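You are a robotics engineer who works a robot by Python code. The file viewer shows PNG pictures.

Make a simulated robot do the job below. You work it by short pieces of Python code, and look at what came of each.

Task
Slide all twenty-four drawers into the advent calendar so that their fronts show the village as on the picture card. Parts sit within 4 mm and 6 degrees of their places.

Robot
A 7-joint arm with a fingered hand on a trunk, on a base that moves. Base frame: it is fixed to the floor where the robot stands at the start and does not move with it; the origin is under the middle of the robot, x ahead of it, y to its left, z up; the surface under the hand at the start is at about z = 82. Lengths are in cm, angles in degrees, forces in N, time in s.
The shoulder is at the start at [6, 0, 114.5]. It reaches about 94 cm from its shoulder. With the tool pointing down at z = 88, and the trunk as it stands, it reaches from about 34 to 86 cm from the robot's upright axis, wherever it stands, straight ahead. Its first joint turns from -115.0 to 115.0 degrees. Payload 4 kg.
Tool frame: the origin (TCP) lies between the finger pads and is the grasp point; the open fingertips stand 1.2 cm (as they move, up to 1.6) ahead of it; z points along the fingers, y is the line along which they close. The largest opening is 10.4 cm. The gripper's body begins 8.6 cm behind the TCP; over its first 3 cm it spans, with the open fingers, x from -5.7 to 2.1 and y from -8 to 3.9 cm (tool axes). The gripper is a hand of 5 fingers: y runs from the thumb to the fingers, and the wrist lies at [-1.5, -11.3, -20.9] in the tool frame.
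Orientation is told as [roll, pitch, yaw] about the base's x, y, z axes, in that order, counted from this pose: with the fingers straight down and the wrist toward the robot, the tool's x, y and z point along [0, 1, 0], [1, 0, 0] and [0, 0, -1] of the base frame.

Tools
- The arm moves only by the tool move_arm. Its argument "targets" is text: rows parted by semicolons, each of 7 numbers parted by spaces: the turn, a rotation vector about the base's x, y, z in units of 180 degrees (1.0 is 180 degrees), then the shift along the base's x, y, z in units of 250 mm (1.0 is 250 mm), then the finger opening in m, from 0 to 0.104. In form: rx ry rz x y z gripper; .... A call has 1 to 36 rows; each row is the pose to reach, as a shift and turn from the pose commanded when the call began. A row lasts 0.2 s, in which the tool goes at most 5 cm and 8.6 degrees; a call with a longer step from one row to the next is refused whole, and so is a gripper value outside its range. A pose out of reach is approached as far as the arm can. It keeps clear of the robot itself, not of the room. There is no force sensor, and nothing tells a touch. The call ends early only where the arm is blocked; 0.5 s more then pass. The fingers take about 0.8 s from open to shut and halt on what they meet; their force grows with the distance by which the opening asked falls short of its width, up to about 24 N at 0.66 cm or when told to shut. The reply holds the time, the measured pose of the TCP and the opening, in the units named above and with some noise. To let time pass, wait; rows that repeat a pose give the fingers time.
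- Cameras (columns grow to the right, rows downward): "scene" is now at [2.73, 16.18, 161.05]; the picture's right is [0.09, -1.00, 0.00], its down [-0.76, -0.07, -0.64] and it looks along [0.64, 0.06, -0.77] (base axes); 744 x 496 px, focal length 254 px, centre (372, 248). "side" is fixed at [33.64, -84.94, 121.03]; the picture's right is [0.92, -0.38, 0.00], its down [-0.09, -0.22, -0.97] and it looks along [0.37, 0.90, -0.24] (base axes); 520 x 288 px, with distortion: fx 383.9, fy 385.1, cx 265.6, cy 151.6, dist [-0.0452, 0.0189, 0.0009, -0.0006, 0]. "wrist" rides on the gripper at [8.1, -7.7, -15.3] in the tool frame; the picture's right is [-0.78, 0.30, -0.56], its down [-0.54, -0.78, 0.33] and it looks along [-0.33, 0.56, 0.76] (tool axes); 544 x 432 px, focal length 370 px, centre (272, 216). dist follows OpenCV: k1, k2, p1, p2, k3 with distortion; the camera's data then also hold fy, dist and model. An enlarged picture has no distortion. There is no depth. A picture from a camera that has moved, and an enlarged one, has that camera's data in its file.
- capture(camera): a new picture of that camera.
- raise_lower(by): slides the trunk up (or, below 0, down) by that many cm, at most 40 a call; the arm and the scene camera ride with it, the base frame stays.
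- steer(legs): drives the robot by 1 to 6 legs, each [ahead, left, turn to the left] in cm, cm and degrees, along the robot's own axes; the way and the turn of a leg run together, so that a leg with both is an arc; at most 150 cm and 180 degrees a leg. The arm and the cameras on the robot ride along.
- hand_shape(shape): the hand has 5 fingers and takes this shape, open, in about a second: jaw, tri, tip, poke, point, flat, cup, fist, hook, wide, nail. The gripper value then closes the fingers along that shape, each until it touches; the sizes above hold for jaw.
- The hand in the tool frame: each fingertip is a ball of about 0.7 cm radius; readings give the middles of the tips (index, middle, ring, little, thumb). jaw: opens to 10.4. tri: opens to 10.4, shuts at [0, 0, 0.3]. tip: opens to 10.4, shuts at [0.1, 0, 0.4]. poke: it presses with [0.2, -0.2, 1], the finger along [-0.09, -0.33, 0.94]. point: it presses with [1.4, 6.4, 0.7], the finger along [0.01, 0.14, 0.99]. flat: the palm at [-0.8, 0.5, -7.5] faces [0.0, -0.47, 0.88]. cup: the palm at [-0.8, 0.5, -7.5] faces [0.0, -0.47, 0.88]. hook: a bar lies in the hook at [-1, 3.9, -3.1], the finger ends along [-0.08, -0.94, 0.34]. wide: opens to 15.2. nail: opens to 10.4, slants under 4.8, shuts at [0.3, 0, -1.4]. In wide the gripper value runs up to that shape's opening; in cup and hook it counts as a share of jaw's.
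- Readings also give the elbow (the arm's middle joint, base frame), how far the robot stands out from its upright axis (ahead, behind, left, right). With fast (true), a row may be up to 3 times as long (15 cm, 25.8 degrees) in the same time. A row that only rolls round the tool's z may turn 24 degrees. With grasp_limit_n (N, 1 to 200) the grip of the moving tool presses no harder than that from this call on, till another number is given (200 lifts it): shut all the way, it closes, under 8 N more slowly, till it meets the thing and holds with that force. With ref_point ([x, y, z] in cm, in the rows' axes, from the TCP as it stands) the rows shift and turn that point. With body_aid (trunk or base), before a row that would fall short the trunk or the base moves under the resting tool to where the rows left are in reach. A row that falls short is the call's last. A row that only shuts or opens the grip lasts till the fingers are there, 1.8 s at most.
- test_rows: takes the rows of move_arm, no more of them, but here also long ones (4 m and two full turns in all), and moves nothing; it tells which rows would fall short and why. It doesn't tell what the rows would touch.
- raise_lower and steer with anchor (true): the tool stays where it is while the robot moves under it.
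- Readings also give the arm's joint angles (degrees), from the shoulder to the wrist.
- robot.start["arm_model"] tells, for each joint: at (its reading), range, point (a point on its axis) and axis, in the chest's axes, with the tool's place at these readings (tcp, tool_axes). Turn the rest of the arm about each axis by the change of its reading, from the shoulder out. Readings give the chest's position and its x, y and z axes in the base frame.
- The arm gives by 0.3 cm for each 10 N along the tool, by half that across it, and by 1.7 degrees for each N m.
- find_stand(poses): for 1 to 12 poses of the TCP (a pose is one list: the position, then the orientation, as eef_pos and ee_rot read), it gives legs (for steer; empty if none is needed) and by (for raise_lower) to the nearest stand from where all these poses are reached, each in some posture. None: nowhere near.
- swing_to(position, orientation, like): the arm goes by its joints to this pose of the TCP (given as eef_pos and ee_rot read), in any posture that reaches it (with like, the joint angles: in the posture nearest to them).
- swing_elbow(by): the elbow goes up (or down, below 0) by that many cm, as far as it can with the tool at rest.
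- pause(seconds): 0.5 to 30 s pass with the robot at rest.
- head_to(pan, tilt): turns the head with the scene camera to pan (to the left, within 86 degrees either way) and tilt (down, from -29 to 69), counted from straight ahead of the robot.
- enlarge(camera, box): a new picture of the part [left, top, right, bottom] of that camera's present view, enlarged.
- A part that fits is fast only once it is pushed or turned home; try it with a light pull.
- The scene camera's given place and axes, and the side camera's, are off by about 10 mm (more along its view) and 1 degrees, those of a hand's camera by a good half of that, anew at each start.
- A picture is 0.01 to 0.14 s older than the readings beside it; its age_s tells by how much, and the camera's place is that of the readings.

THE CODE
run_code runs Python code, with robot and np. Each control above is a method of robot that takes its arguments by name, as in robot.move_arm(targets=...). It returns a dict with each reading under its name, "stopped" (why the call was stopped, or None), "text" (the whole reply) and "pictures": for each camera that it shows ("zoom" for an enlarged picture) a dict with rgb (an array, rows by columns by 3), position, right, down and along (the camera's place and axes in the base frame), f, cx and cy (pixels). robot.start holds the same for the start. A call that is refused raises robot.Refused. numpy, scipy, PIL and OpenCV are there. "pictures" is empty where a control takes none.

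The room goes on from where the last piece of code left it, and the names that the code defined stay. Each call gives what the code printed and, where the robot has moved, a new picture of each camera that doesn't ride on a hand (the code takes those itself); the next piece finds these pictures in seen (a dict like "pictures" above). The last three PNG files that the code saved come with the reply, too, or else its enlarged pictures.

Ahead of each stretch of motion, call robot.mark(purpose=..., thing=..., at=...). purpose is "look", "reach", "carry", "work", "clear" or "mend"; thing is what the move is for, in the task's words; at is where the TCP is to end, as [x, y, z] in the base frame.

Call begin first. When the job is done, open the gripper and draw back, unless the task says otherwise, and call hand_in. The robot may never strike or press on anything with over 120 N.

Request:
begin()

```text
The code runs in /workdir/runs/start0.
t: 0.0
eef_pos: [46.93, 10.28, 117.65]
ee_rot: [0.1, 0.1, 0.0]
gripper_width: 10.37
shape: jaw
fingertips: [[0.61, 5.81, 0.38], [-1.11, 5.92, 0.4], [-2.83, 5.87, -0.07], [-4.33, 5.68, -1.87], [-0.03, -5.95, 0.11]]
joint angles: [-20.1, -3.7, -3.6, 113.4, -17.3, 35.6, 27.4]
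elbow: [4.07, -0.78, 149.47]
trunk travel left (down, up): [-72.5, 26.5]
robot x, y, heading: [0.05, -0.16, -0.1]
stands out: [54.5, 27.6, 27.6, 27.6]
chest position: [0.21, 0.16, 115.5]
chest axes: [[1.0, 0.0, -0.0007], [0.0, 1.0, -0.0008], [0.0007, 0.0008, 1.0]]
head pan, tilt: [5.1, 50.1]
at 0 s; pictures: scene, side
```

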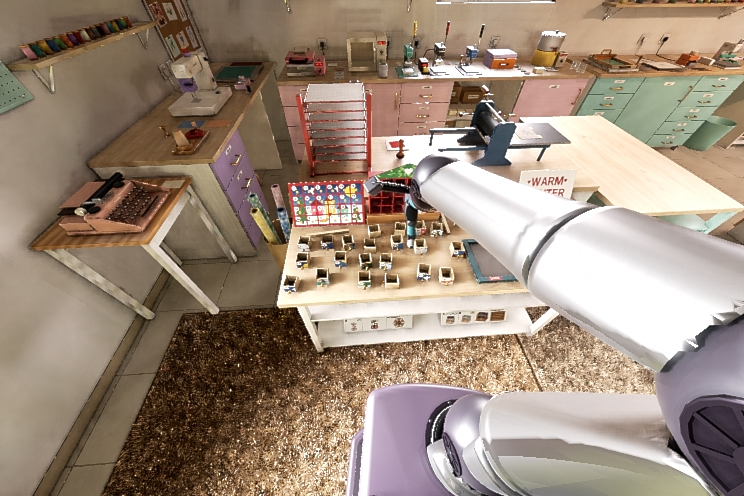

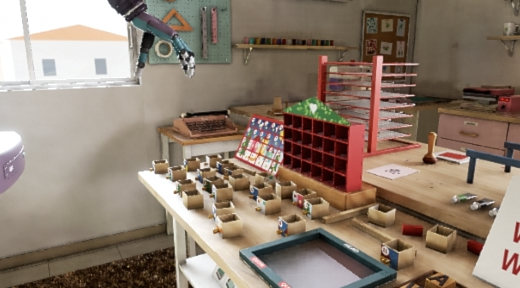

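```python
from PIL import Image
import json
print({k:v for k,v in robot.start.items() if k not in('pictures','text')})
def save(p,name,scale=1):
    im=Image.fromarray(p['rgb'])
    if scale!=1: im=im.resize((int(im.width*scale),int(im.height*scale)),Image.LANCZOS)
    im.save(name)
r=robot.enlarge(camera='scene',box=[270,160,490,306])
p=r['pictures']['zoom']; print(p['rgb'].shape,{k:v for k,v in p.items() if k!='rgb'})
save(p,'a.png')
r=robot.enlarge(camera='scene',box=[282,175,372,235])
save(r['pictures']['zoom'],'b.png')
r=robot.enlarge(camera='side',box=[130,90,470,280])
save(r['pictures']['zoom'],'c.png')
print(r['text'])
```

```text
{'stopped': None, 't': 0.0, 'eef_pos': [46.93, 10.28, 117.65], 'ee_rot': [0.1, 0.1, 0.0], 'gripper_width': 10.37, 'shape': 'jaw', 'fingertips': [[0.61, 5.81, 0.38], [-1.11, 5.92, 0.4], [-2.83, 5.87, -0.07], [-4.33, 5.68, -1.87], [-0.03, -5.95, 0.11]], 'joint angles': [-20.1, -3.7, -3.6, 113.4, -17.3, 35.6, 27.4], 'elbow': [4.07, -0.78, 149.47], 'trunk travel left (down, up)': [-72.5, 26.5], 'robot x, y, heading': [0.05, -0.16, -0.1], 'stands out': [54.5, 27.6, 27.6, 27.6], 'chest position': [0.21, 0.16, 115.5], 'chest axes': [[1.0, 0.0, -0.0007], [0.0, 1.0, -0.0008], [0.0007, 0.0008, 1.0]], 'head pan, tilt': [5.1, 50.1], 'arm_model': {'at': [-20.11, -3.65, -3.6, 113.39, -17.29, 35.64, 27.36], 'range': [[-112.0, 112.0], [-18.0, 155.0], [-147.0, 147.0], [2.0, 152.0], [-164.0, 164.0], [-115.0, 115.0], [-172.0, 172.0]], 'point': [[5.93, -0.08, -11.08], [5.92, -0.09, -1.08], [5.29, -0.33, 9.39], [3.81, -0.89, 33.84], [13.91, 2.13, 30.07], [35.38, 8.53, 22.05], [39.6, 8.54, 16.46]], 'axis': [[0.0007, 0.0008, -1.0], [-0.3438, 0.939, 0.0005], [-0.0605, -0.0227, 0.9979], [-0.2843, 0.9587, 0.0046], [0.9022, 0.2692, -0.337], [-0.3678, 0.8882, -0.2754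], [0.602, 0.0017, -0.7985]], 'slides': [False, False, False, False, False, False, False], 'tcp': [46.73, 10.07, 1.13], 'tool_axes': [[-0.0009, 1.0, 0.0015], [1.0, 0.0009, 0.0002], [0.0002, 0.0015, -1.0]]}}
(496, 744, 3) {'position': array([  2.73,  16.18, 161.05]), 'right': array([ 8.91e-02, -9.96e-01,  8.00e-04]), 'down': array([-0.7645, -0.0689, -0.6409]), 'along': array([ 0.6384,  0.0565, -0.7676]), 'f': 858.8, 'cx': 344.9, 'cy': 298.7, 'age_s': 0.035}
1.50 times; it has an f, cx and cy of its own
at 0 s; pictures: a.png, b.png, c.png
```

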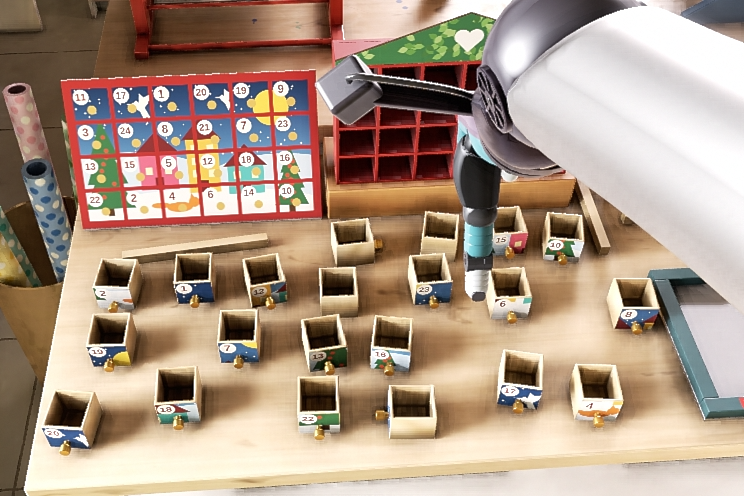

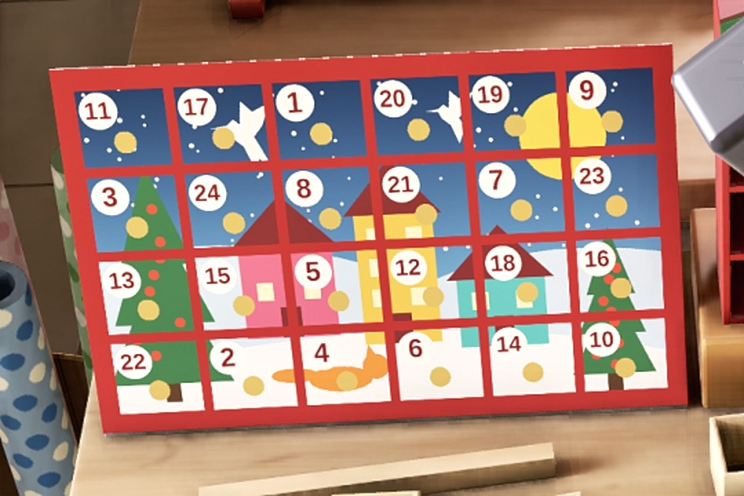

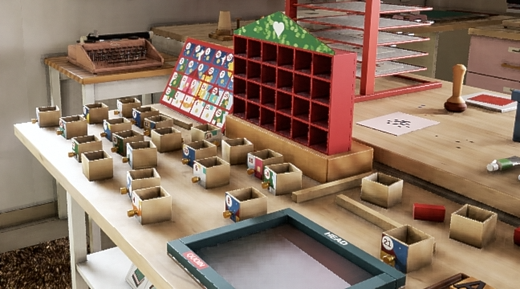

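```python
Z={}
def zoom(cam,box,name=None):
    r=robot.enlarge(camera=cam,box=box); p=r['pictures']['zoom']
    if name: save(p,name); Z[name]=p
    return p
zoom('scene',[276,222,386,295],'a.png')
zoom('scene',[360,215,470,288],'b.png')
zoom('side',[320,170,500,270],'c.png')
print(Z['c.png']['rgb'].shape)
```

```text
(289, 520, 3)
at 0 s; pictures: a.png, b.png, c.png
```

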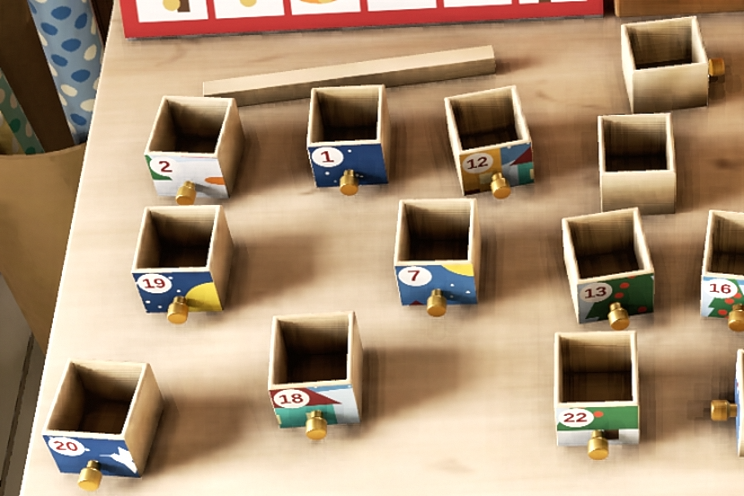

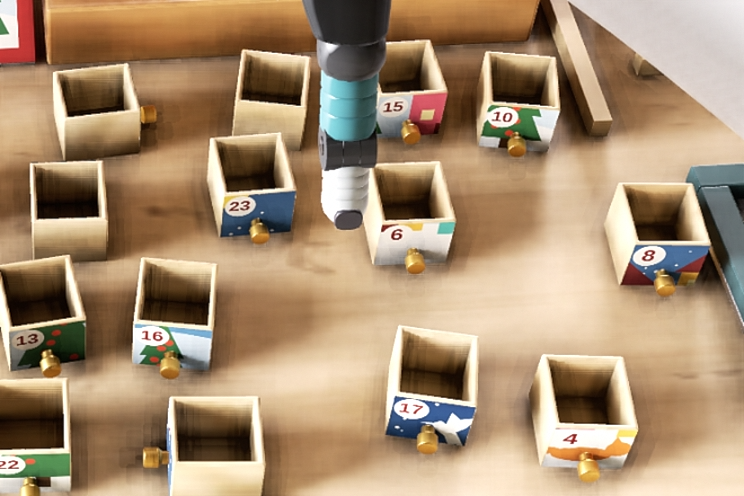

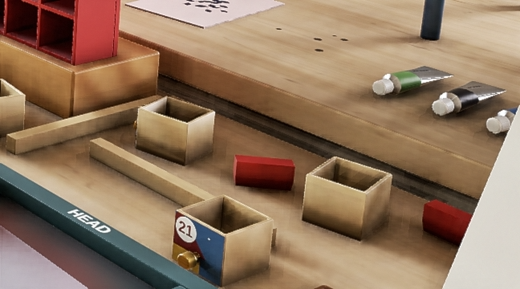

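```python
def ray(p,u,v):
    d=np.array(p['along'])+np.array(p['right'])*(u-p['cx'])/p['f']+np.array(p['down'])*(v-p['cy'])/p.get('fy',p['f'])
    return np.array(p['position'],float),d/np.linalg.norm(d)
def onz(p,u,v,z):
    o,d=ray(p,u,v); return o+d*(z-o[2])/d[2]
def proj(p,X):
    X=np.atleast_2d(X)-np.array(p['position']); z=X@np.array(p['along'])
    return np.stack([p['cx']+p['f']*(X@np.array(p['right']))/z,p['cy']+p.get('fy',p['f'])*(X@np.array(p['down']))/z],-1)
pa=Z['a.png']
print({k:v for k,v in Z['c.png'].items() if k!='rgb'})
for uv in [(555,332),(636,331),(637,402),(556,404)]: print(onz(pa,*uv,86).round(2))
for uv in [(556,446),(639,444)]: print(onz(pa,*uv,82).round(2))
for uv in [(70,361),(147,363),(123,436),(42,434)]: print(onz(pa,*uv,86).round(2))
for uv in [(48,65),(530,40)]: print(onz(Z['b.png'],*uv,82).round(2))
pc=Z['c.png']
for uv in [(222,285),(186,165),(361,240)]: print(onz(pc,*uv,82).round(2))
zoom('side',[260,90,390,215],'a.png')
zoom('scene',[355,160,455,226],'b.png')
zoom('side',[135,150,255,216],'c.png')
```

```text
{'position': array([ 33.64, -84.94, 121.03]), 'right': array([ 0.923 , -0.3849,  0.    ]), 'down': array([-0.0936, -0.2244, -0.97  ]), 'along': array([ 0.3733,  0.8953, -0.2432]), 'f': 1083.7, 'cx': -153.9, 'cy': -50.8, 'age_s': 0.025}
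[54.05 25.72 86.  ]
[54.5  21.46 86.  ]
[50.11 20.99 86.  ]
[49.62 25.12 86.  ]
[49.52 25.27 82.  ]
[50.04 20.9  82.  ]
[49.96 50.73 86.  ]
[50.2  46.69 86.  ]
[45.77 46.68 86.  ]
[45.52 50.79 86.  ]
[81.71 25.35 82.  ]
[86.88 -6.04 82.  ]
[ 81.33 -35.25  82.  ]
[ 91.26 -19.66  82.  ]
[ 94.63 -34.38  82.  ]
at 0 s; pictures: a.png, b.png, c.png
```

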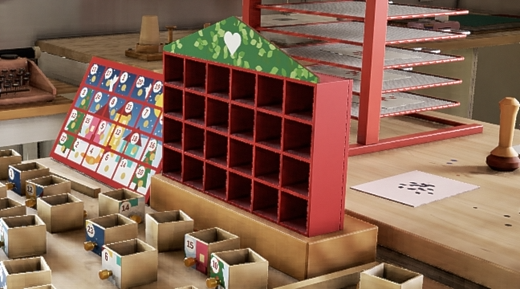

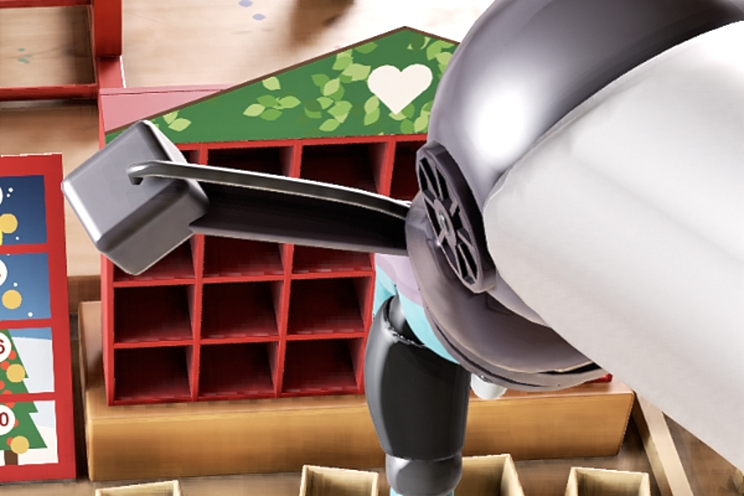

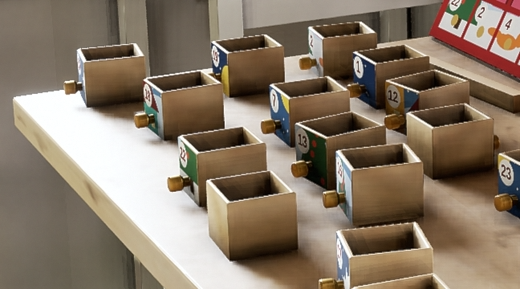

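```python
import time
zoom('side',[375,233,435,273],'a.png')
zoom('side',[200,190,286,240],'b.png')
zoom('side',[100,0,240,90],'c.png')
for k in 'abc': print(Z[k+'.png']['rgb'].shape,Z[k+'.png']['f'])
```

```text
(289, 520, 3) 2715.4
(289, 520, 3) 2215.3
(289, 520, 3) 1207.4
at 0 s; pictures: a.png, b.png, c.png
```

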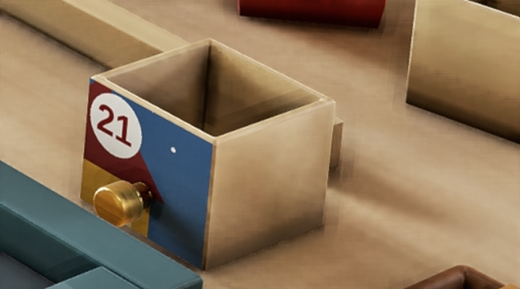

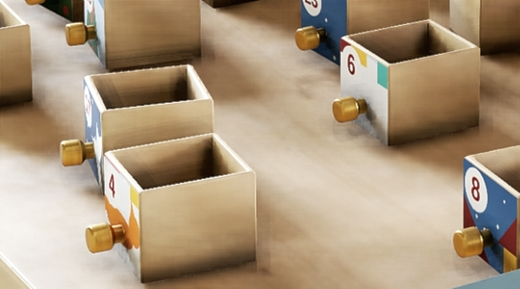

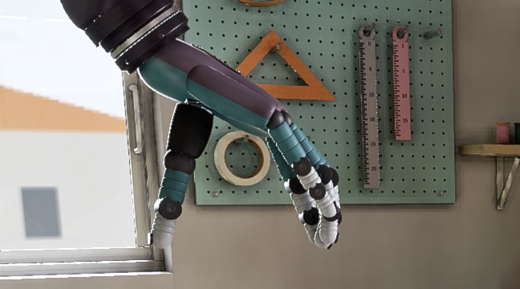

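```python
r=robot.capture(camera='wrist'); p=r['pictures']['wrist']; save(p,'a.png',1.5)
print({k:v for k,v in p.items() if k!='rgb'}); print(r['text']); print(r.keys())
W0=p
print(robot.start['pictures']['side'].keys())
import os; print(os.listdir('.'), os.cpu_count())
print([m for m in dir(robot) if not m.startswith('_')])
```

```text
{'position': array([ 39.35,  18.35, 132.96]), 'right': array([ 0.2969, -0.7756,  0.5571]), 'down': array([-0.7769, -0.5353, -0.3312]), 'along': array([ 0.5551, -0.3344, -0.7616]), 'f': 369.6, 'cx': 272.0, 'cy': 216.0, 'age_s': 0.043}
taken
dict_keys(['stopped', 'text', 'taken', 'pictures'])
dict_keys(['position', 'right', 'down', 'along', 'f', 'cx', 'cy', 'fy', 'dist', 'model', 'age_s', 'rgb'])
['now.json', '.link', '.new', 'a.png', '.mark', 'c.png', '.shown', 'printed.txt', 'pics', 'b.png'] 2
['Refused', 'start']
at 0 s; pictures: a.png
```

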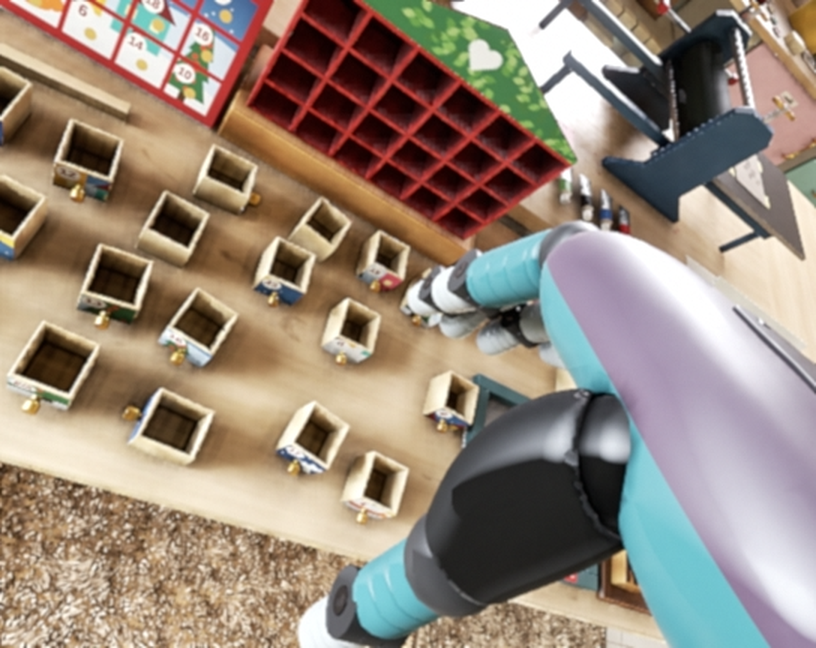

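```python
import cv2,pickle
SIZE={'scene':(744,496),'side':(520,288),'wrist':(544,432)}
def hires(cam,box,s):
    W,H=SIZE[cam]; tw,th=W/s,H/s
    l,t,r_,b=box
    nx=max(1,int(np.ceil((r_-l-4)/(tw-4)))); ny=max(1,int(np.ceil((b-t-4)/(th-4))))
    xs=np.linspace(l,max(l,r_-tw),nx); ys=np.linspace(t,max(t,b-th),ny)
    tiles=[]
    for y in ys:
        for x in xs:
            x=min(x,W-tw); y=min(y,H-th)
            tiles.append(robot.enlarge(camera=cam,box=[float(x),float(y),float(x+tw),float(y+th)])['pictures']['zoom'])
    F=tiles[0]['f']
    ext=np.array([[-q['cx']/q['f'],-q['cy']/q['f'],(q['rgb'].shape[1]-q['cx'])/q['f'],(q['rgb'].shape[0]-q['cy'])/q['f']] for q in tiles])*F
    x0,y0=ext[:,0].min(),ext[:,1].min(); w=int(ext[:,2].max()-x0); h=int(ext[:,3].max()-y0)
    acc=np.zeros((h,w,3),np.float32); wt=np.zeros((h,w),np.float32)
    for q in tiles:
        k=F/q['f']; M=np.array([[k,0,(0.5-q['cx'])*k-x0-0.5],[0,k,(0.5-q['cy'])*k-y0-0.5]])
        hh,ww=q['rgb'].shape[:2]
        m=np.minimum.outer(np.minimum(np.arange(hh)+1,hh-np.arange(hh)),np.minimum(np.arange(ww)+1,ww-np.arange(ww))).clip(0,12).astype(np.float32)**2
        mw=cv2.warpAffine(m,M,(w,h)); acc+=cv2.warpAffine(q['rgb'].astype(np.float32),M,(w,h),flags=cv2.INTER_CUBIC,borderMode=cv2.BORDER_REPLICATE)*mw[...,None]; wt+=mw
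    out={k:np.mean([np.array(q[k],float) for q in tiles],0) for k in('position','right','down','along')}
    out.update(rgb=(acc/np.maximum(wt,1e-6)[...,None]).clip(0,255).astype(np.uint8),f=F,cx=-x0,cy=-y0,cam=cam,n=len(tiles))
    out['sd']=np.std([q['position'] for q in tiles],0)
    return out
t0=time.time()
S0=hires('scene',[270,160,480,300],6); print(time.time()-t0,S0['n'],S0['rgb'].shape,S0['sd'])
D0=hires('side',[135,92,470,275],6); print(time.time()-t0,D0['n'],D0['rgb'].shape)
W0=hires('wrist',[0,0,400,355],4); print(time.time()-t0,W0['n'],W0['rgb'].shape,W0['sd'])
save(S0,'a.png');save(D0,'b.png');save(W0,'c.png')
pickle.dump((S0,D0,W0),open('m0.pkl','wb'))
```

```text
3.761653423309326 4 (839, 1259, 3) [0. 0. 0.]
21.095506191253662 25 (1104, 2018, 3)
31.595253705978394 12 (1420, 1600, 3) [7.10542736e-15 3.55271368e-15 0.00000000e+00]
at 0 s; pictures: a.png, c.png
```

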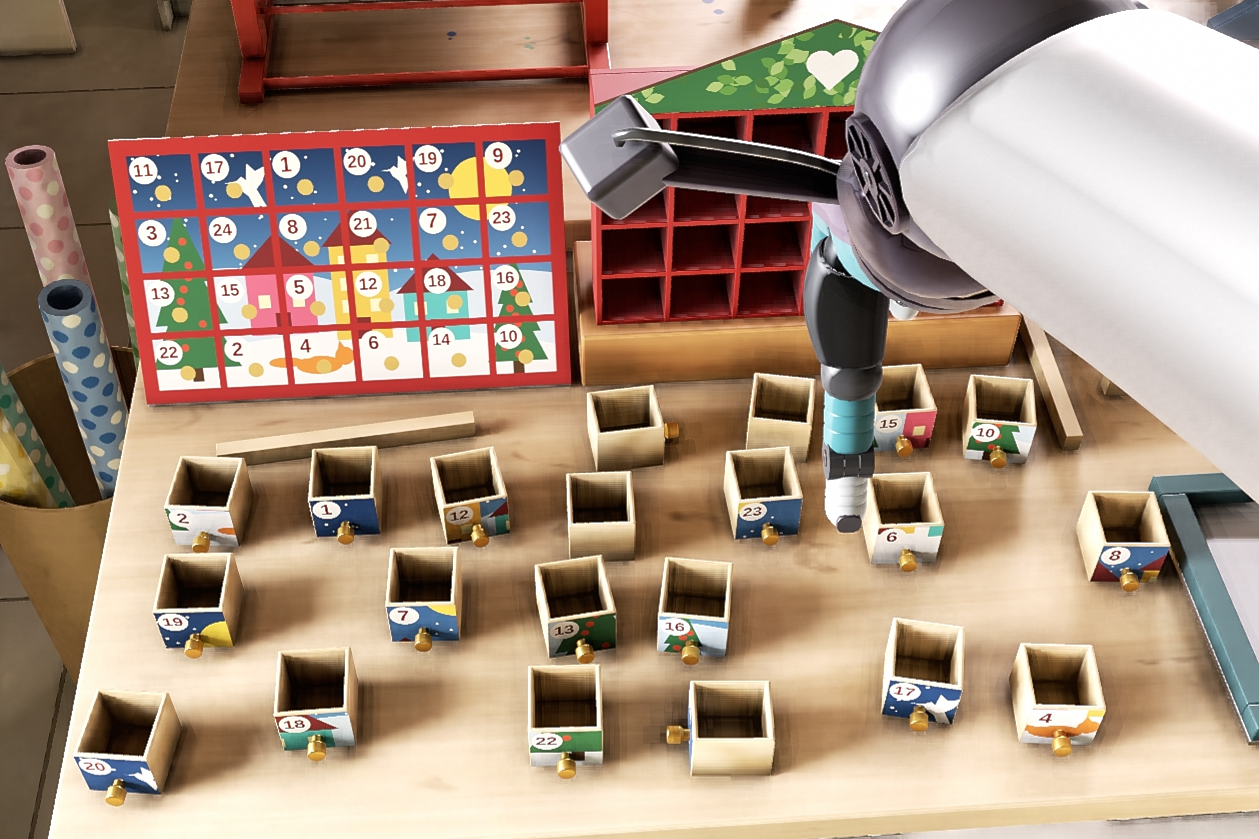

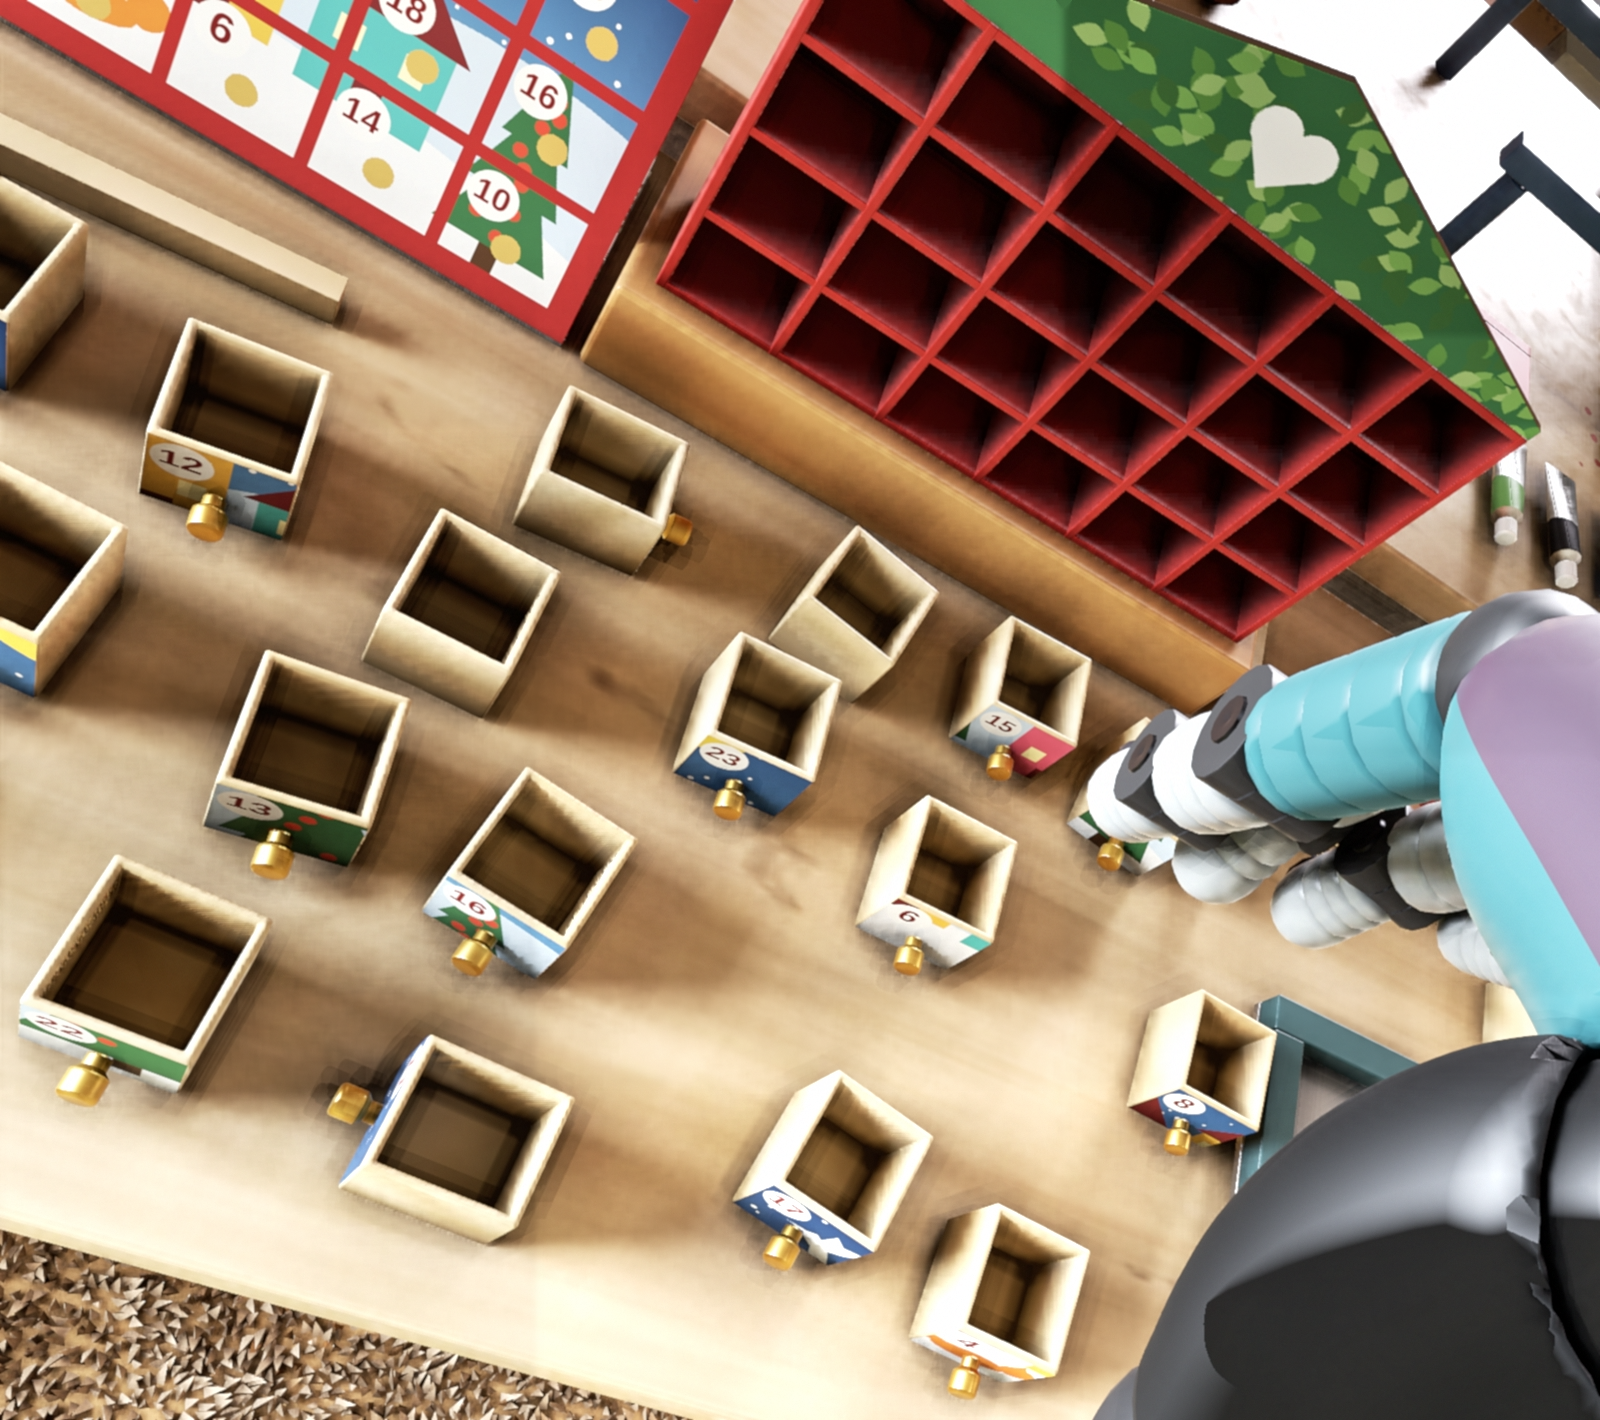

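View /workdir/runs/start0/b.png

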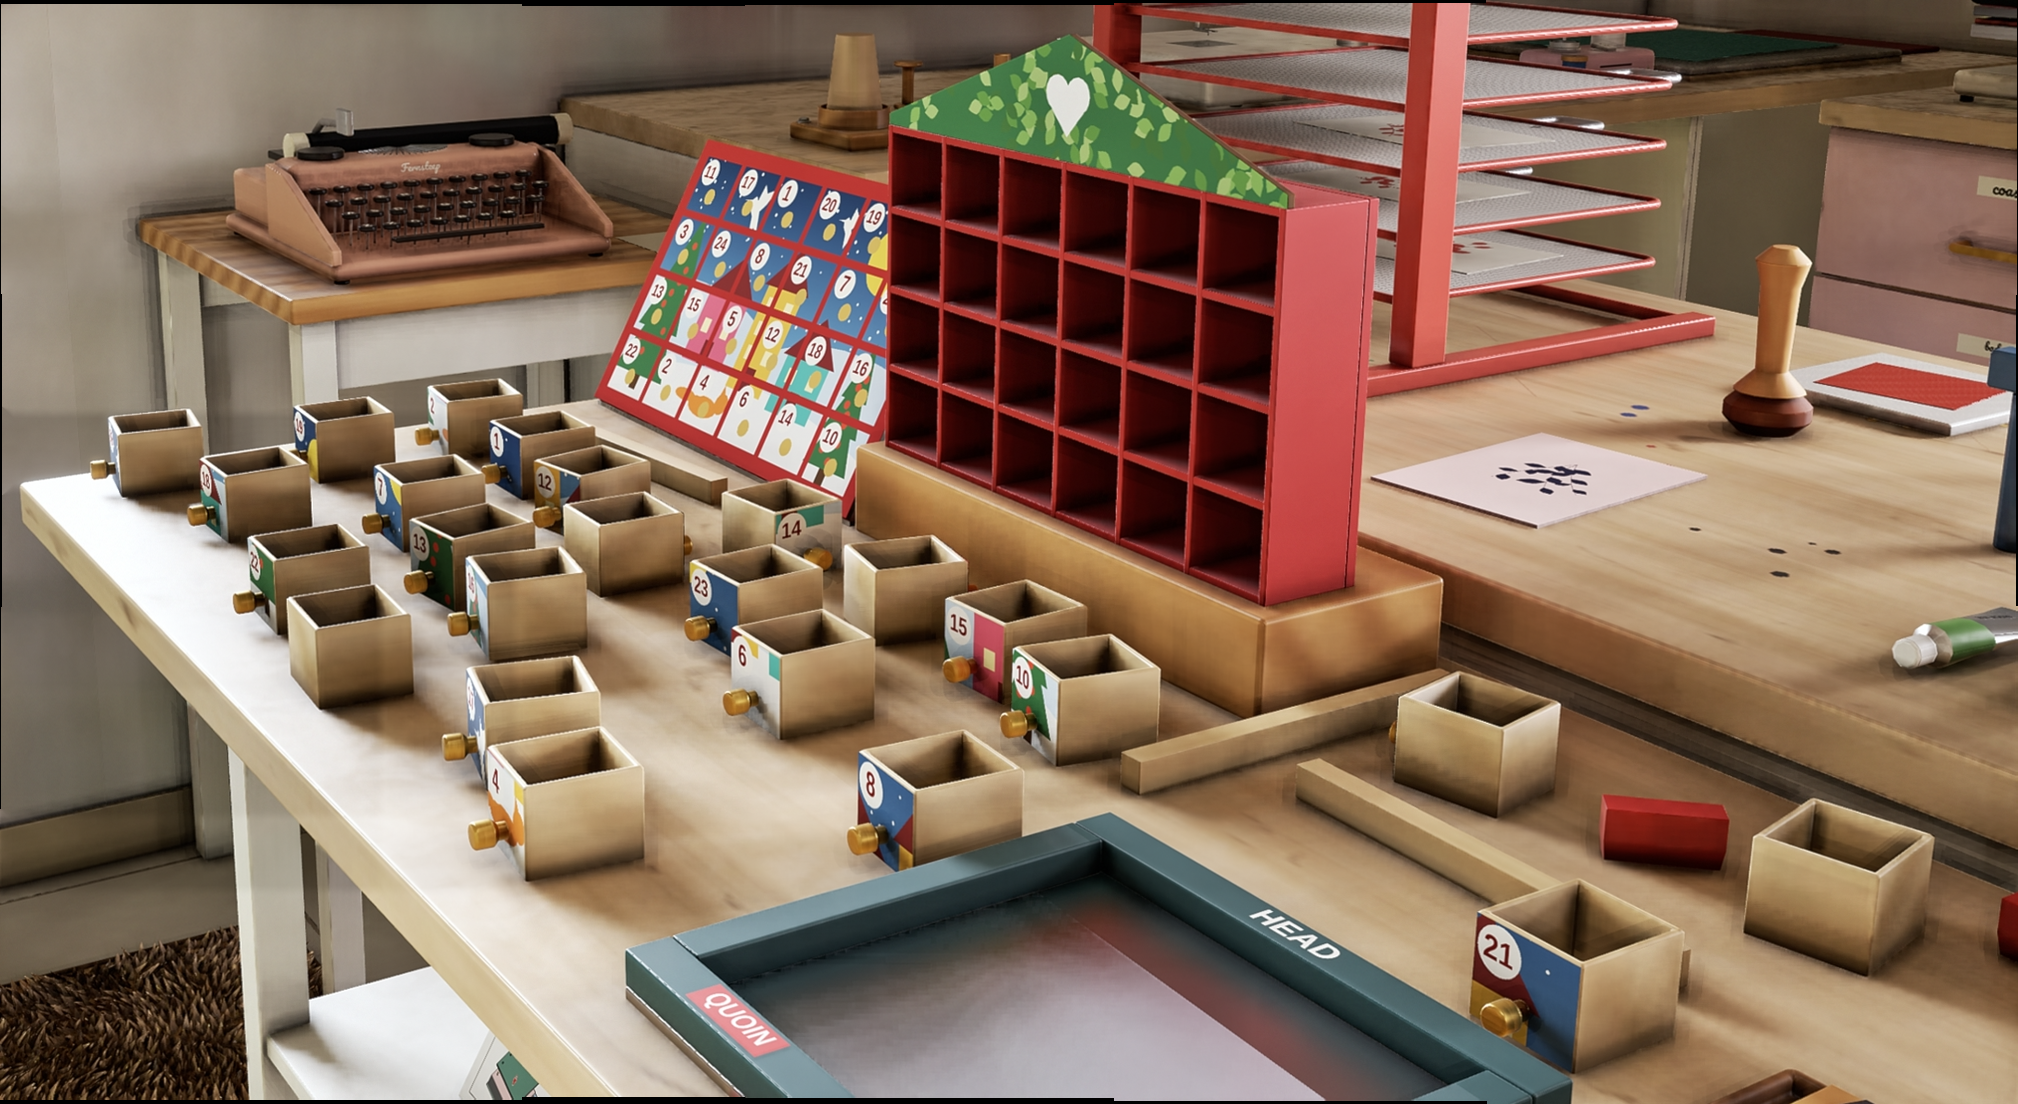

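```python
from scipy.spatial.transform import Rotation as Rot
from scipy.optimize import least_squares
oS={'20':[(76,757),(149,758),(170,692),(100,690)],'18':[(276,711),(349,711),(351,647),(279,650)],'22':[(530,729),(603,728),(601,664),(529,665)],
'19':[(153,612),(222,610),(234,553),(165,554)],'7':[(386,605),(455,602),(458,547),(390,548)],'13':[(545,621),(616,612),(603,555),(535,564)],
'16':[(657,615),(728,619),(732,563),(663,558)],'2':[(167,506),(233,507),(245,457),(179,457)],'1':[(308,499),(375,496),(377,447),(312,449)],
'12':[(440,506),(507,496),(494,447),(430,457)],'B':[(631,472),(566,474),(568,526),(635,525)],'14':[(664,428),(653,386),(587,393),(595,435)],
'C':[(815,378),(755,374),(749,419),(812,423)],'23':[(735,500),(802,497),(790,447),(726,450)],'6':[(876,526),(944,524),(931,473),None],
'15':[None,(936,409),(921,364),None],'10':[(971,420),(1035,425),(1032,379),(968,375)],'8':[(1101,545),(1170,546),(1154,492),(1087,491)],
'17':[(892,678),(963,687),(965,627),(894,618)],'4':[(1030,708),(1105,709),(1093,644),(1020,644)],'D':[(690,681),(692,739),(774,739),(770,681)]}
oW={'12':[(146,429),(299,483),(331,373),(189,318)],'13':[(215,782),(369,827),(409,697),(267,650)],'22':[(19,1004),(189,1066),(271,918),(116,855)],
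'16':[(440,876),(567,948),(636,839),(527,768)],'23':[(699,731),(815,780),(841,680),(739,632)],'6':[(896,895),(995,940),(1017,843),(929,796)],
'17':[(773,1175),(877,1241),(933,1139),(839,1071)],'4':[(957,1326),(1061,1370),(1089,1251),(998,1204)],'D':[(430,1035),(368,1152),(519,1222),(574,1098)],
'8':[(1175,1084),(1262,1124),(1277,1032),(1202,990)],'B':[(559,571),(442,509),(385,609),(509,672)],'14':[(661,527),(689,442),(570,386),(535,469)]}
oD={'4':[(487,744),(527,788),(645,768),(602,727),None,(528,881),(644,858)],'6':[(731,627),(782,657),(875,639),(822,609),None,(781,739),(874,720)],
'10':[(1012,647),(1060,681),(1160,665),(1110,633),None,(1057,766),(1157,748)],'8':[(858,751),(916,793),(1024,770),(964,730)],
'21':[(1478,911),(1584,963),(1685,929),(1579,879),None,(1575,1071),(1676,1035)],'E':[(1456,671),(1398,696),(1503,728),(1560,702),None,None,(1498,817)],
'F':[(1933,832),(1811,799),(1753,835),(1879,868),None,None,None,(1868,977)],'20':[(107,413),(121,431),(202,425),(188,409)],'18':[(200,456),(225,478),(311,467),(283,447)],
'22':[(248,537),(276,563),(369,549),(337,524)],'D':[(377,585),(287,598),(319,628),(412,615),None,None,(322,708),(414,694)],'19':[(294,405),(318,422),(393,413),(369,396)],
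'2':[(428,385),(446,401),(523,395),(503,379)],'15':[(945,598),(1003,623),(1087,605),(1029,580)]}
cW={(1,1):(820,282),(2,1):(927,349),(3,1):(1030,416),(4,1):(1122,478),(5,1):(1210,540),(1,2):(869,200),(2,2):(982,282),(3,2):(1089,357),(4,2):(1187,428),(5,2):(1277,488),(1,3):(924,122),(2,3):(1046,208),(3,3):(1157,289),(4,3):(1257,361),(5,3):(1351,434)}
cD={(1,3):(942,221),(2,3):(1000,238),(3,3):(1061,253),(4,3):(1127,270),(5,3):(1199,288),(1,1):(939,388),(5,1):(1192,481),(3,1):(1057,431),(5,2):(1195,386)}
cS={(1,1):(668,273),(2,1):(738,269),(1,2):(668,223),(2,2):(740,221)}
def Rz(a):
    a=np.radians(a); c,s=np.cos(a),np.sin(a); return np.array([[c,-s,0],[s,c,0],[0,0,1.]])
def camR(p):
    M=np.stack([p['right'],p['down'],p['along']],1).astype(float); U,_,V=np.linalg.svd(M); return U@V
def corr(p,*ds):
    R=camR(p); o=np.array(p['position'],float)
    for d in ds:
        o=o+R@np.array(d[:3]); R=R@Rot.from_rotvec(np.radians(d[3:6])).as_matrix()
    q=dict(p); q.update(position=o,right=R[:,0],down=R[:,1],along=R[:,2]); return q
def corners(L,W,H): return np.array([[0,W/2,H],[0,-W/2,H],[L,-W/2,H],[L,W/2,H],[0,W/2,0],[0,-W/2,0],[L,-W/2,0],[L,W/2,0]])
names=sorted(set(oS)|set(oD))
def init(n):
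    p,o=(S0,oS[n]) if n in oS and n!='15' else (D0,oD[n])
    P=[onz(p,*uv,86) if uv else None for uv in o[:4]]
    d=P[2]-P[1]; a=np.degrees(np.arctan2(d[1],d[0])); c=P[1]+Rz(a)@[0,2.1,0]; return [c[0],c[1],a]
x0=np.r_[np.zeros(18),82,4.6,4.2,3.9,85,10,96,9,4.9,4.5,np.ravel([init(n) for n in names])]
def res(x,show=False):
    cams=[corr(S0,x[0:6]),corr(D0,x[6:12]),corr(W0,x[12:18])]; zt=x[18]; C=corners(*x[19:22]); out=[]
    for c,o,co in zip(cams,(oS,oD,oW),(cS,cD,cW)):
        for n,uvs in o.items():
            d=x[28+3*names.index(n):][:3]; P=proj(c,C@Rz(d[2]).T+[d[0],d[1],zt])
            e=np.array([P[i]-uv for i,uv in enumerate(uvs) if uv]); out+=list(e.ravel())
            if show and abs(e).max()>3: print(c['cam'],n,e.round(1).tolist())
        for (a,b),uv in co.items():
            e=proj(c,x[22:25]+Rz(x[25])@[0,-(a-3)*x[26],(b-2)*x[27]])[0]-uv; out+=list(e)
            if show and abs(e).max()>3: print(c['cam'],a,b,e.round(1))
    return np.r_[out,x[:12]/0.7,x[12:18]/0.4,(x[18]-82)/1]
s=least_squares(res,x0,loss='soft_l1',f_scale=2); x=s.x; res(x,True)
np.set_printoptions(precision=3,suppress=True,linewidth=150)
print(x[:18].reshape(3,6)); print(x[18:28]); print(np.std(s.fun))
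for i,n in enumerate(names): print(n,x[28+3*i:][:3].round(1))
X1=x.copy()
```

```text
side F [[0.2, 2.0], [-0.8, -2.8], [0.8, -0.3], [0.6, 7.5], [-1.0, -2.0]]
side 20 [[0.7, 4.2], [-1.8, 4.3], [-0.1, 1.4], [0.2, -0.2]]
side 2 [[0.5, 1.4], [3.3, 1.6], [-0.1, -0.6], [-2.6, -0.4]]
wrist 16 [[6.5, -1.1], [-0.7, -0.4], [-0.5, 0.5], [-3.0, -0.5]]
wrist 23 [[6.8, 0.1], [-3.3, -0.3], [-0.4, 0.3], [0.9, -1.7]]
wrist 17 [[2.3, 5.6], [-1.6, 7.9], [0.5, -2.5], [0.9, -1.9]]
wrist 4 [[1.6, 0.4], [-4.7, 1.7], [0.4, -1.2], [-0.9, -1.0]]
wrist D [[1.7, -1.2], [-3.1, 13.8], [-1.5, 1.8], [0.5, -3.7]]
wrist 8 [[4.2, 1.4], [-4.6, 4.2], [-0.5, -0.2], [-0.3, -1.9]]
wrist 14 [[-1.0, 0.9], [-1.4, -0.0], [0.4, -3.4], [2.3, 0.8]]
wrist 2 1 [-0.3  3.6]
wrist 3 1 [-1.5  3.1]
wrist 4 1 [1.7 3.3]
wrist 1 2 [-0.6  5.8]
wrist 4 2 [-0.5 -3.1]
wrist 5 3 [ 0.3 -3. ]
[[ 0.217  1.012 -0.573  0.884  0.131  0.267]
 [-0.133 -0.062  0.324  0.28  -0.272 -0.17 ]
 [ 0.138 -0.264  0.134 -0.353  0.229 -0.289]]
[81.915  4.672  4.325  3.724 86.639  9.345 95.705  8.754  4.897  4.353]
1.6554280155109542
1 [67.2 39.4  8.7]
10 [78.  -4.9 -1.4]
12 [67.7 30.6 18.8]
13 [58.7 22.6 15.8]
14 [ 77.6  19.1 103.1]
15 [78.5  1.9  9.2]
16 [59.2 15.7 -1.2]
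17 [55.5  1.6 -5.4]
18 [50.4 37.8  8.7]
19 [57.2 47.1  6.4]
2 [65.6 48.6  2.9]
20 [46.3 48.6  2.1]
21 [ 81.3 -31.9   7.6]
22 [50.4 22.7  7. ]
23 [69.5 11.2 10.5]
4 [54.4 -6.8  3. ]
6 [68.   1.9  7.7]
7 [58.9 32.7  6.9]
8 [ 67.5 -12.5   4.3]
B [  71.    22.6 -172.5]
C [ 81.5  10.3 177.4]
D [ 52.4  15.4 -84.3]
E [ 92.  -12.9 -69.2]
F [  98.7  -29.2 -158.9]
at 0 s; pictures: none, as the robot has not moved
```

```python
from scipy.ndimage import map_coordinates, gaussian_filter1d
def prep(p):
    if 'g' not in p: p['g']=cv2.GaussianBlur(p['rgb'].astype(np.float32),(0,0),0.8)
    return p['g']
def find_edges(p,P,T,search,minstr=2.5,tan=3,mask=None):
    """P world pts, T world tangents; search in px. returns idx, uv, normal, strength"""
    g=prep(p); uv=proj(p,P); t=proj(p,P+0.05*T)-uv; t/=np.linalg.norm(t,axis=1,keepdims=True)+1e-9; n=np.stack([-t[:,1],t[:,0]],1)
    s=np.arange(-search-2,search+2.01,0.5); a=np.linspace(-tan,tan,5)
    Q=uv[:,None,None,:]+n[:,None,None,:]*s[None,:,None,None]+t[:,None,None,:]*a[None,None,:,None]-0.5
    h,w=g.shape[:2]; ok=(Q[...,0].min((1,2))>2)&(Q[...,0].max((1,2))<w-3)&(Q[...,1].min((1,2))>2)&(Q[...,1].max((1,2))<h-3)
    if mask is not None:
        ok&=mask[uv[:,1].clip(0,h-1).astype(int),uv[:,0].clip(0,w-1).astype(int)]==0
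    V=cv2.remap(g,Q[...,0].reshape(len(P),-1).astype(np.float32),Q[...,1].reshape(len(P),-1).astype(np.float32),cv2.INTER_LINEAR).reshape(len(P),len(s),5,3).mean(2)
    G=np.linalg.norm(gaussian_filter1d(V,1.2,axis=1,order=1,mode='nearest'),axis=2)*2
    pk=np.zeros_like(G); pk[:,1:-1]=np.where((G[:,1:-1]>=G[:,:-2])&(G[:,1:-1]>G[:,2:]),G[:,1:-1],0); pk[:,abs(s)>search]=0
    sc=np.sqrt(pk)*np.exp(-0.5*(s/(0.8*search))**2); k=sc.argmax(1).clip(1,len(s)-2); i=np.arange(len(P))
    st=pk[i,k]; den=G[i,k-1]-2*G[i,k]+G[i,k+1]; off=s[k]+0.25*(G[i,k-1]-G[i,k+1])/np.where(abs(den)<1e-6,-1e-6,den)
    ok&=st>minstr
    return np.where(ok)[0],(uv+n*off[:,None])[ok],n[ok],st[ok]
def seg(a,b,n,m=0.1):
    a=np.array(a,float);b=np.array(b,float); u=np.linspace(m,1-m,n)[:,None]; d=(b-a)/np.linalg.norm(b-a)
    return np.c_[a+(b-a)*u,np.tile(d,(n,1))]
def drawer_edges(dm,cl,n=7):
    """dm=(L,W,H,t,tf); cl = camera in the drawer's frame"""
    L,W,H,t,tf=dm; C=corners(L,W,H); S=[]
    I=np.array([[tf,W/2-t,H],[tf,-W/2+t,H],[L-t,-W/2+t,H],[L-t,W/2-t,H]])
    vis=[cl[0]<-3,cl[1]<-W/2-3,cl[0]>L+3,cl[1]>W/2+3]
    for i in range(4):
        S.append(seg(C[i],C[(i+1)%4],n,.12)); S.append(seg(I[i],I[(i+1)%4],n,.12))
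        if vis[i]: S.append(seg(C[4+i],C[4+(i+1)%4],n-2,.12))
        if vis[i] or vis[i-1]: S.append(seg(C[i],C[4+i],n-2,.15))
    return np.vstack(S)
def cal_edges(cm,n=4):
    py,pz,ty,tz=cm; S=[]
    for i in range(6):
        for j in range(4):
            y0=-(i-3)*py-ty/2; y1=-(i-2)*py+ty/2; z0=(j-2)*pz+tz/2; z1=(j-1)*pz-tz/2
            q=[[0,y0,z0],[0,y1,z0],[0,y1,z1],[0,y0,z1]]
            for k in range(4): S.append(seg(q[k],q[(k+1)%4],n,.18))
    return np.vstack(S)
def occl(o,P,boxes,skip=None):
    """True where the ray from o to P hits one of the boxes (R,t,lo,hi)"""
    hit=np.zeros(len(P),bool)
    for k,(R,t,lo,hi) in boxes.items():
        if k==skip: continue
        a=(o-t)@R; d=(P-o)@R; d=np.where(abs(d)<1e-9,1e-9,d); t0=(lo-a)/d; t1=(hi-a)/d
        tn=np.minimum(t0,t1).max(1); tf=np.maximum(t0,t1).min(1); hit|=(tn<tf)&(tn<0.999)&(tf>0)
    return hit
def polymask(p,polys):
    m=np.zeros(p['rgb'].shape[:2],np.uint8)
    for q in polys: cv2.fillPoly(m,[np.array(q,np.int32)],1)
    return m
S0['mask']=polymask(S0,[[(555,140),(630,88),(700,120),(850,150),(860,0),(1259,0),(1259,500),(1000,320),(892,330),(880,470),(870,540),(820,540),(800,300),(805,208),(670,192),(620,228)]])
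W0['mask']=polymask(W0,[[(1080,780),(1160,700),(1600,580),(1600,1420),(1100,1420),(1250,1150),(1450,1030),(1180,900),(1090,830)]])
D0['mask']=polymask(D0,[[(620,945),(1110,805),(1580,1085),(620,1100)]])
for p in (S0,D0,W0): prep(p)
x=np.r_[X1,0.3,0.3,0.4,0.4]
def unpack(x): return [corr(S0,x[0:6]),corr(D0,x[6:12]),corr(W0,x[12:18])],np.r_[x[19:22],x[-4:-2]],np.r_[x[26:28],x[-2:]]
for it,sr in enumerate([0.2,0.14,0.1,0.08]):
    cams,dm,cm=unpack(x); obs=[]
    boxes={n:(Rz(x[30+3*i]),np.r_[x[28+3*i:30+3*i],x[18]],np.array([-0.1,-2.3,0]),np.array([4.8,2.3,3.85])) for i,n in enumerate(names)}
    for ci,c in enumerate(cams):
        for i,n in enumerate(names):
            R,t,_,_=boxes[n]; cl=(c['position']-t)@R; E=drawer_edges(dm,cl); P=E[:,:3]@R.T+t
            k,uv,nn,st=find_edges(c,P,E[:,3:]@R.T,max(2,sr*c['f']/np.linalg.norm(cl)),mask=c['mask'])
            g=~occl(c['position'],P[k],boxes,n)
            if g.sum()>8: obs.append((ci,i,cl,k[g],uv[g],nn[g],st[g]))
        E=cal_edges(cm); R=Rz(x[25]); P=E[:,:3]@R.T+x[22:25]
        k,uv,nn,st=find_edges(c,P,E[:,3:]@R.T,max(2,sr*c['f']/np.linalg.norm(c['position']-x[22:25])),mask=c['mask']); obs.append((ci,-1,None,k,uv,nn,st))
    # linear bases so that the model is quick
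    def basis(fn,v):
        b=fn(v)[:,:3]; return b,np.stack([(fn(v+0.01*e)[:,:3]-b)/0.01 for e in np.eye(len(v))],-1),v.copy()
    BS=[basis((lambda v:drawer_edges(v,o[2])) if o[1]>=0 else cal_edges, dm if o[1]>=0 else cm) for o in obs]
    def res2(x):
        cams,dm,cm=unpack(x); out=[]
        for (ci,i,cl,k,uv,nn,st),(b,J,v) in zip(obs,BS):
            if i>=0: P=(b[k]+J[k]@(dm-v))@Rz(x[30+3*i]).T+np.r_[x[28+3*i:30+3*i],x[18]]
            else: P=(b[k]+J[k]@(cm-v))@Rz(x[25]).T+x[22:25]
            out.append(((proj(cams[ci],P)-uv)*nn).sum(1)*np.minimum(1,st/10)**.5)
        return np.r_[np.concatenate(out),x[:12]/1.5,x[12:18]/0.8,(x[18]-82)/1]
    s=least_squares(res2,x,loss='cauchy',f_scale=0.7,max_nfev=15); x=s.x
    print(len(s.fun),np.median(abs(s.fun)),x[18:28],x[-4:])
print(x[:18].reshape(3,6)); X2=x.copy()
cams,dm,cm=unpack(x)
def draw(c,P,im=None,col=(0,255,0),r=1):
    if im is None: im=c['rgb'].copy()
    for u,v in proj(c,P):
        if abs(u)<1e4 and abs(v)<1e4: cv2.circle(im,(int((u-.5)*16),int((v-.5)*16)),int(r*16),col,-1,cv2.LINE_AA,4)
    return im
DR={n:x[28+3*i:31+3*i].copy() for i,n in enumerate(names)}
for n in names: print(n,DR[n].round(2),end='; ')
c=cams[2]; im=draw(c,cal_edges(cm)[:,:3]@Rz(x[25]).T+x[22:25])
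for n,d in DR.items():
    t=np.r_[d[:2],x[18]]; im=draw(c,drawer_edges(dm,(c['position']-t)@Rz(d[2]))[:,:3]@Rz(d[2]).T+t,im)
Image.fromarray(im[100:1150,100:1300]).save('a.png')
```

```text
5210 0.3989438059679151 [81.969  4.762  4.338  3.738 86.757  9.267 95.826  8.907  4.909  4.305] [0.28  0.291 0.465 0.569]
5127 0.3327838756838528 [81.981  4.778  4.347  3.728 86.774  9.267 95.841  8.906  4.908  4.304] [0.28  0.305 0.459 0.575]
5044 0.30883997394367 [81.987  4.781  4.35   3.724 86.788  9.257 95.851  8.913  4.908  4.302] [0.283 0.308 0.458 0.578]
4991 0.29805327367595247 [81.992  4.782  4.353  3.724 86.792  9.25  95.855  8.913  4.907  4.302] [0.283 0.308 0.455 0.579]
[[ 0.019  0.969 -0.419  0.983  0.25   0.315]
 [-0.027 -0.185  0.181  0.271 -0.233 -0.14 ]
 [ 0.07  -0.105  0.12  -0.002  0.388 -0.129]]
1 [67.38 39.45  8.2 ]; 10 [78.09 -4.98 -2.13]; 12 [67.83 30.59 18.77]; 13 [58.87 22.67 15.69]; 14 [ 77.89  18.99 104.56]; 15 [78.65  1.76 10.85]; 16 [59.37 15.74 -1.61]; 17 [55.56  1.62 -4.99]; 18 [50.47 37.85  9.61]; 19 [57.29 47.08  6.56]; 2 [65.72 48.76  2.06]; 20 [46.48 48.75  0.53]; 21 [ 81.28 -32.16   8.38]; 22 [50.48 22.81  6.51]; 23 [69.63 11.1  11.18]; 4 [54.49 -6.71  2.7 ]; 6 [68.09  1.93  7.87]; 7 [58.99 32.76  6.13]; 8 [ 67.62 -12.5    4.22]; B [  71.25   22.72 -172.07]; C [ 81.68  10.25 176.48]; D [ 52.54  15.52 -85.34]; E [ 92.15 -13.   -70.23]; F [  98.93  -29.48 -159.5 ];
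at 0 s; pictures: a.png
```

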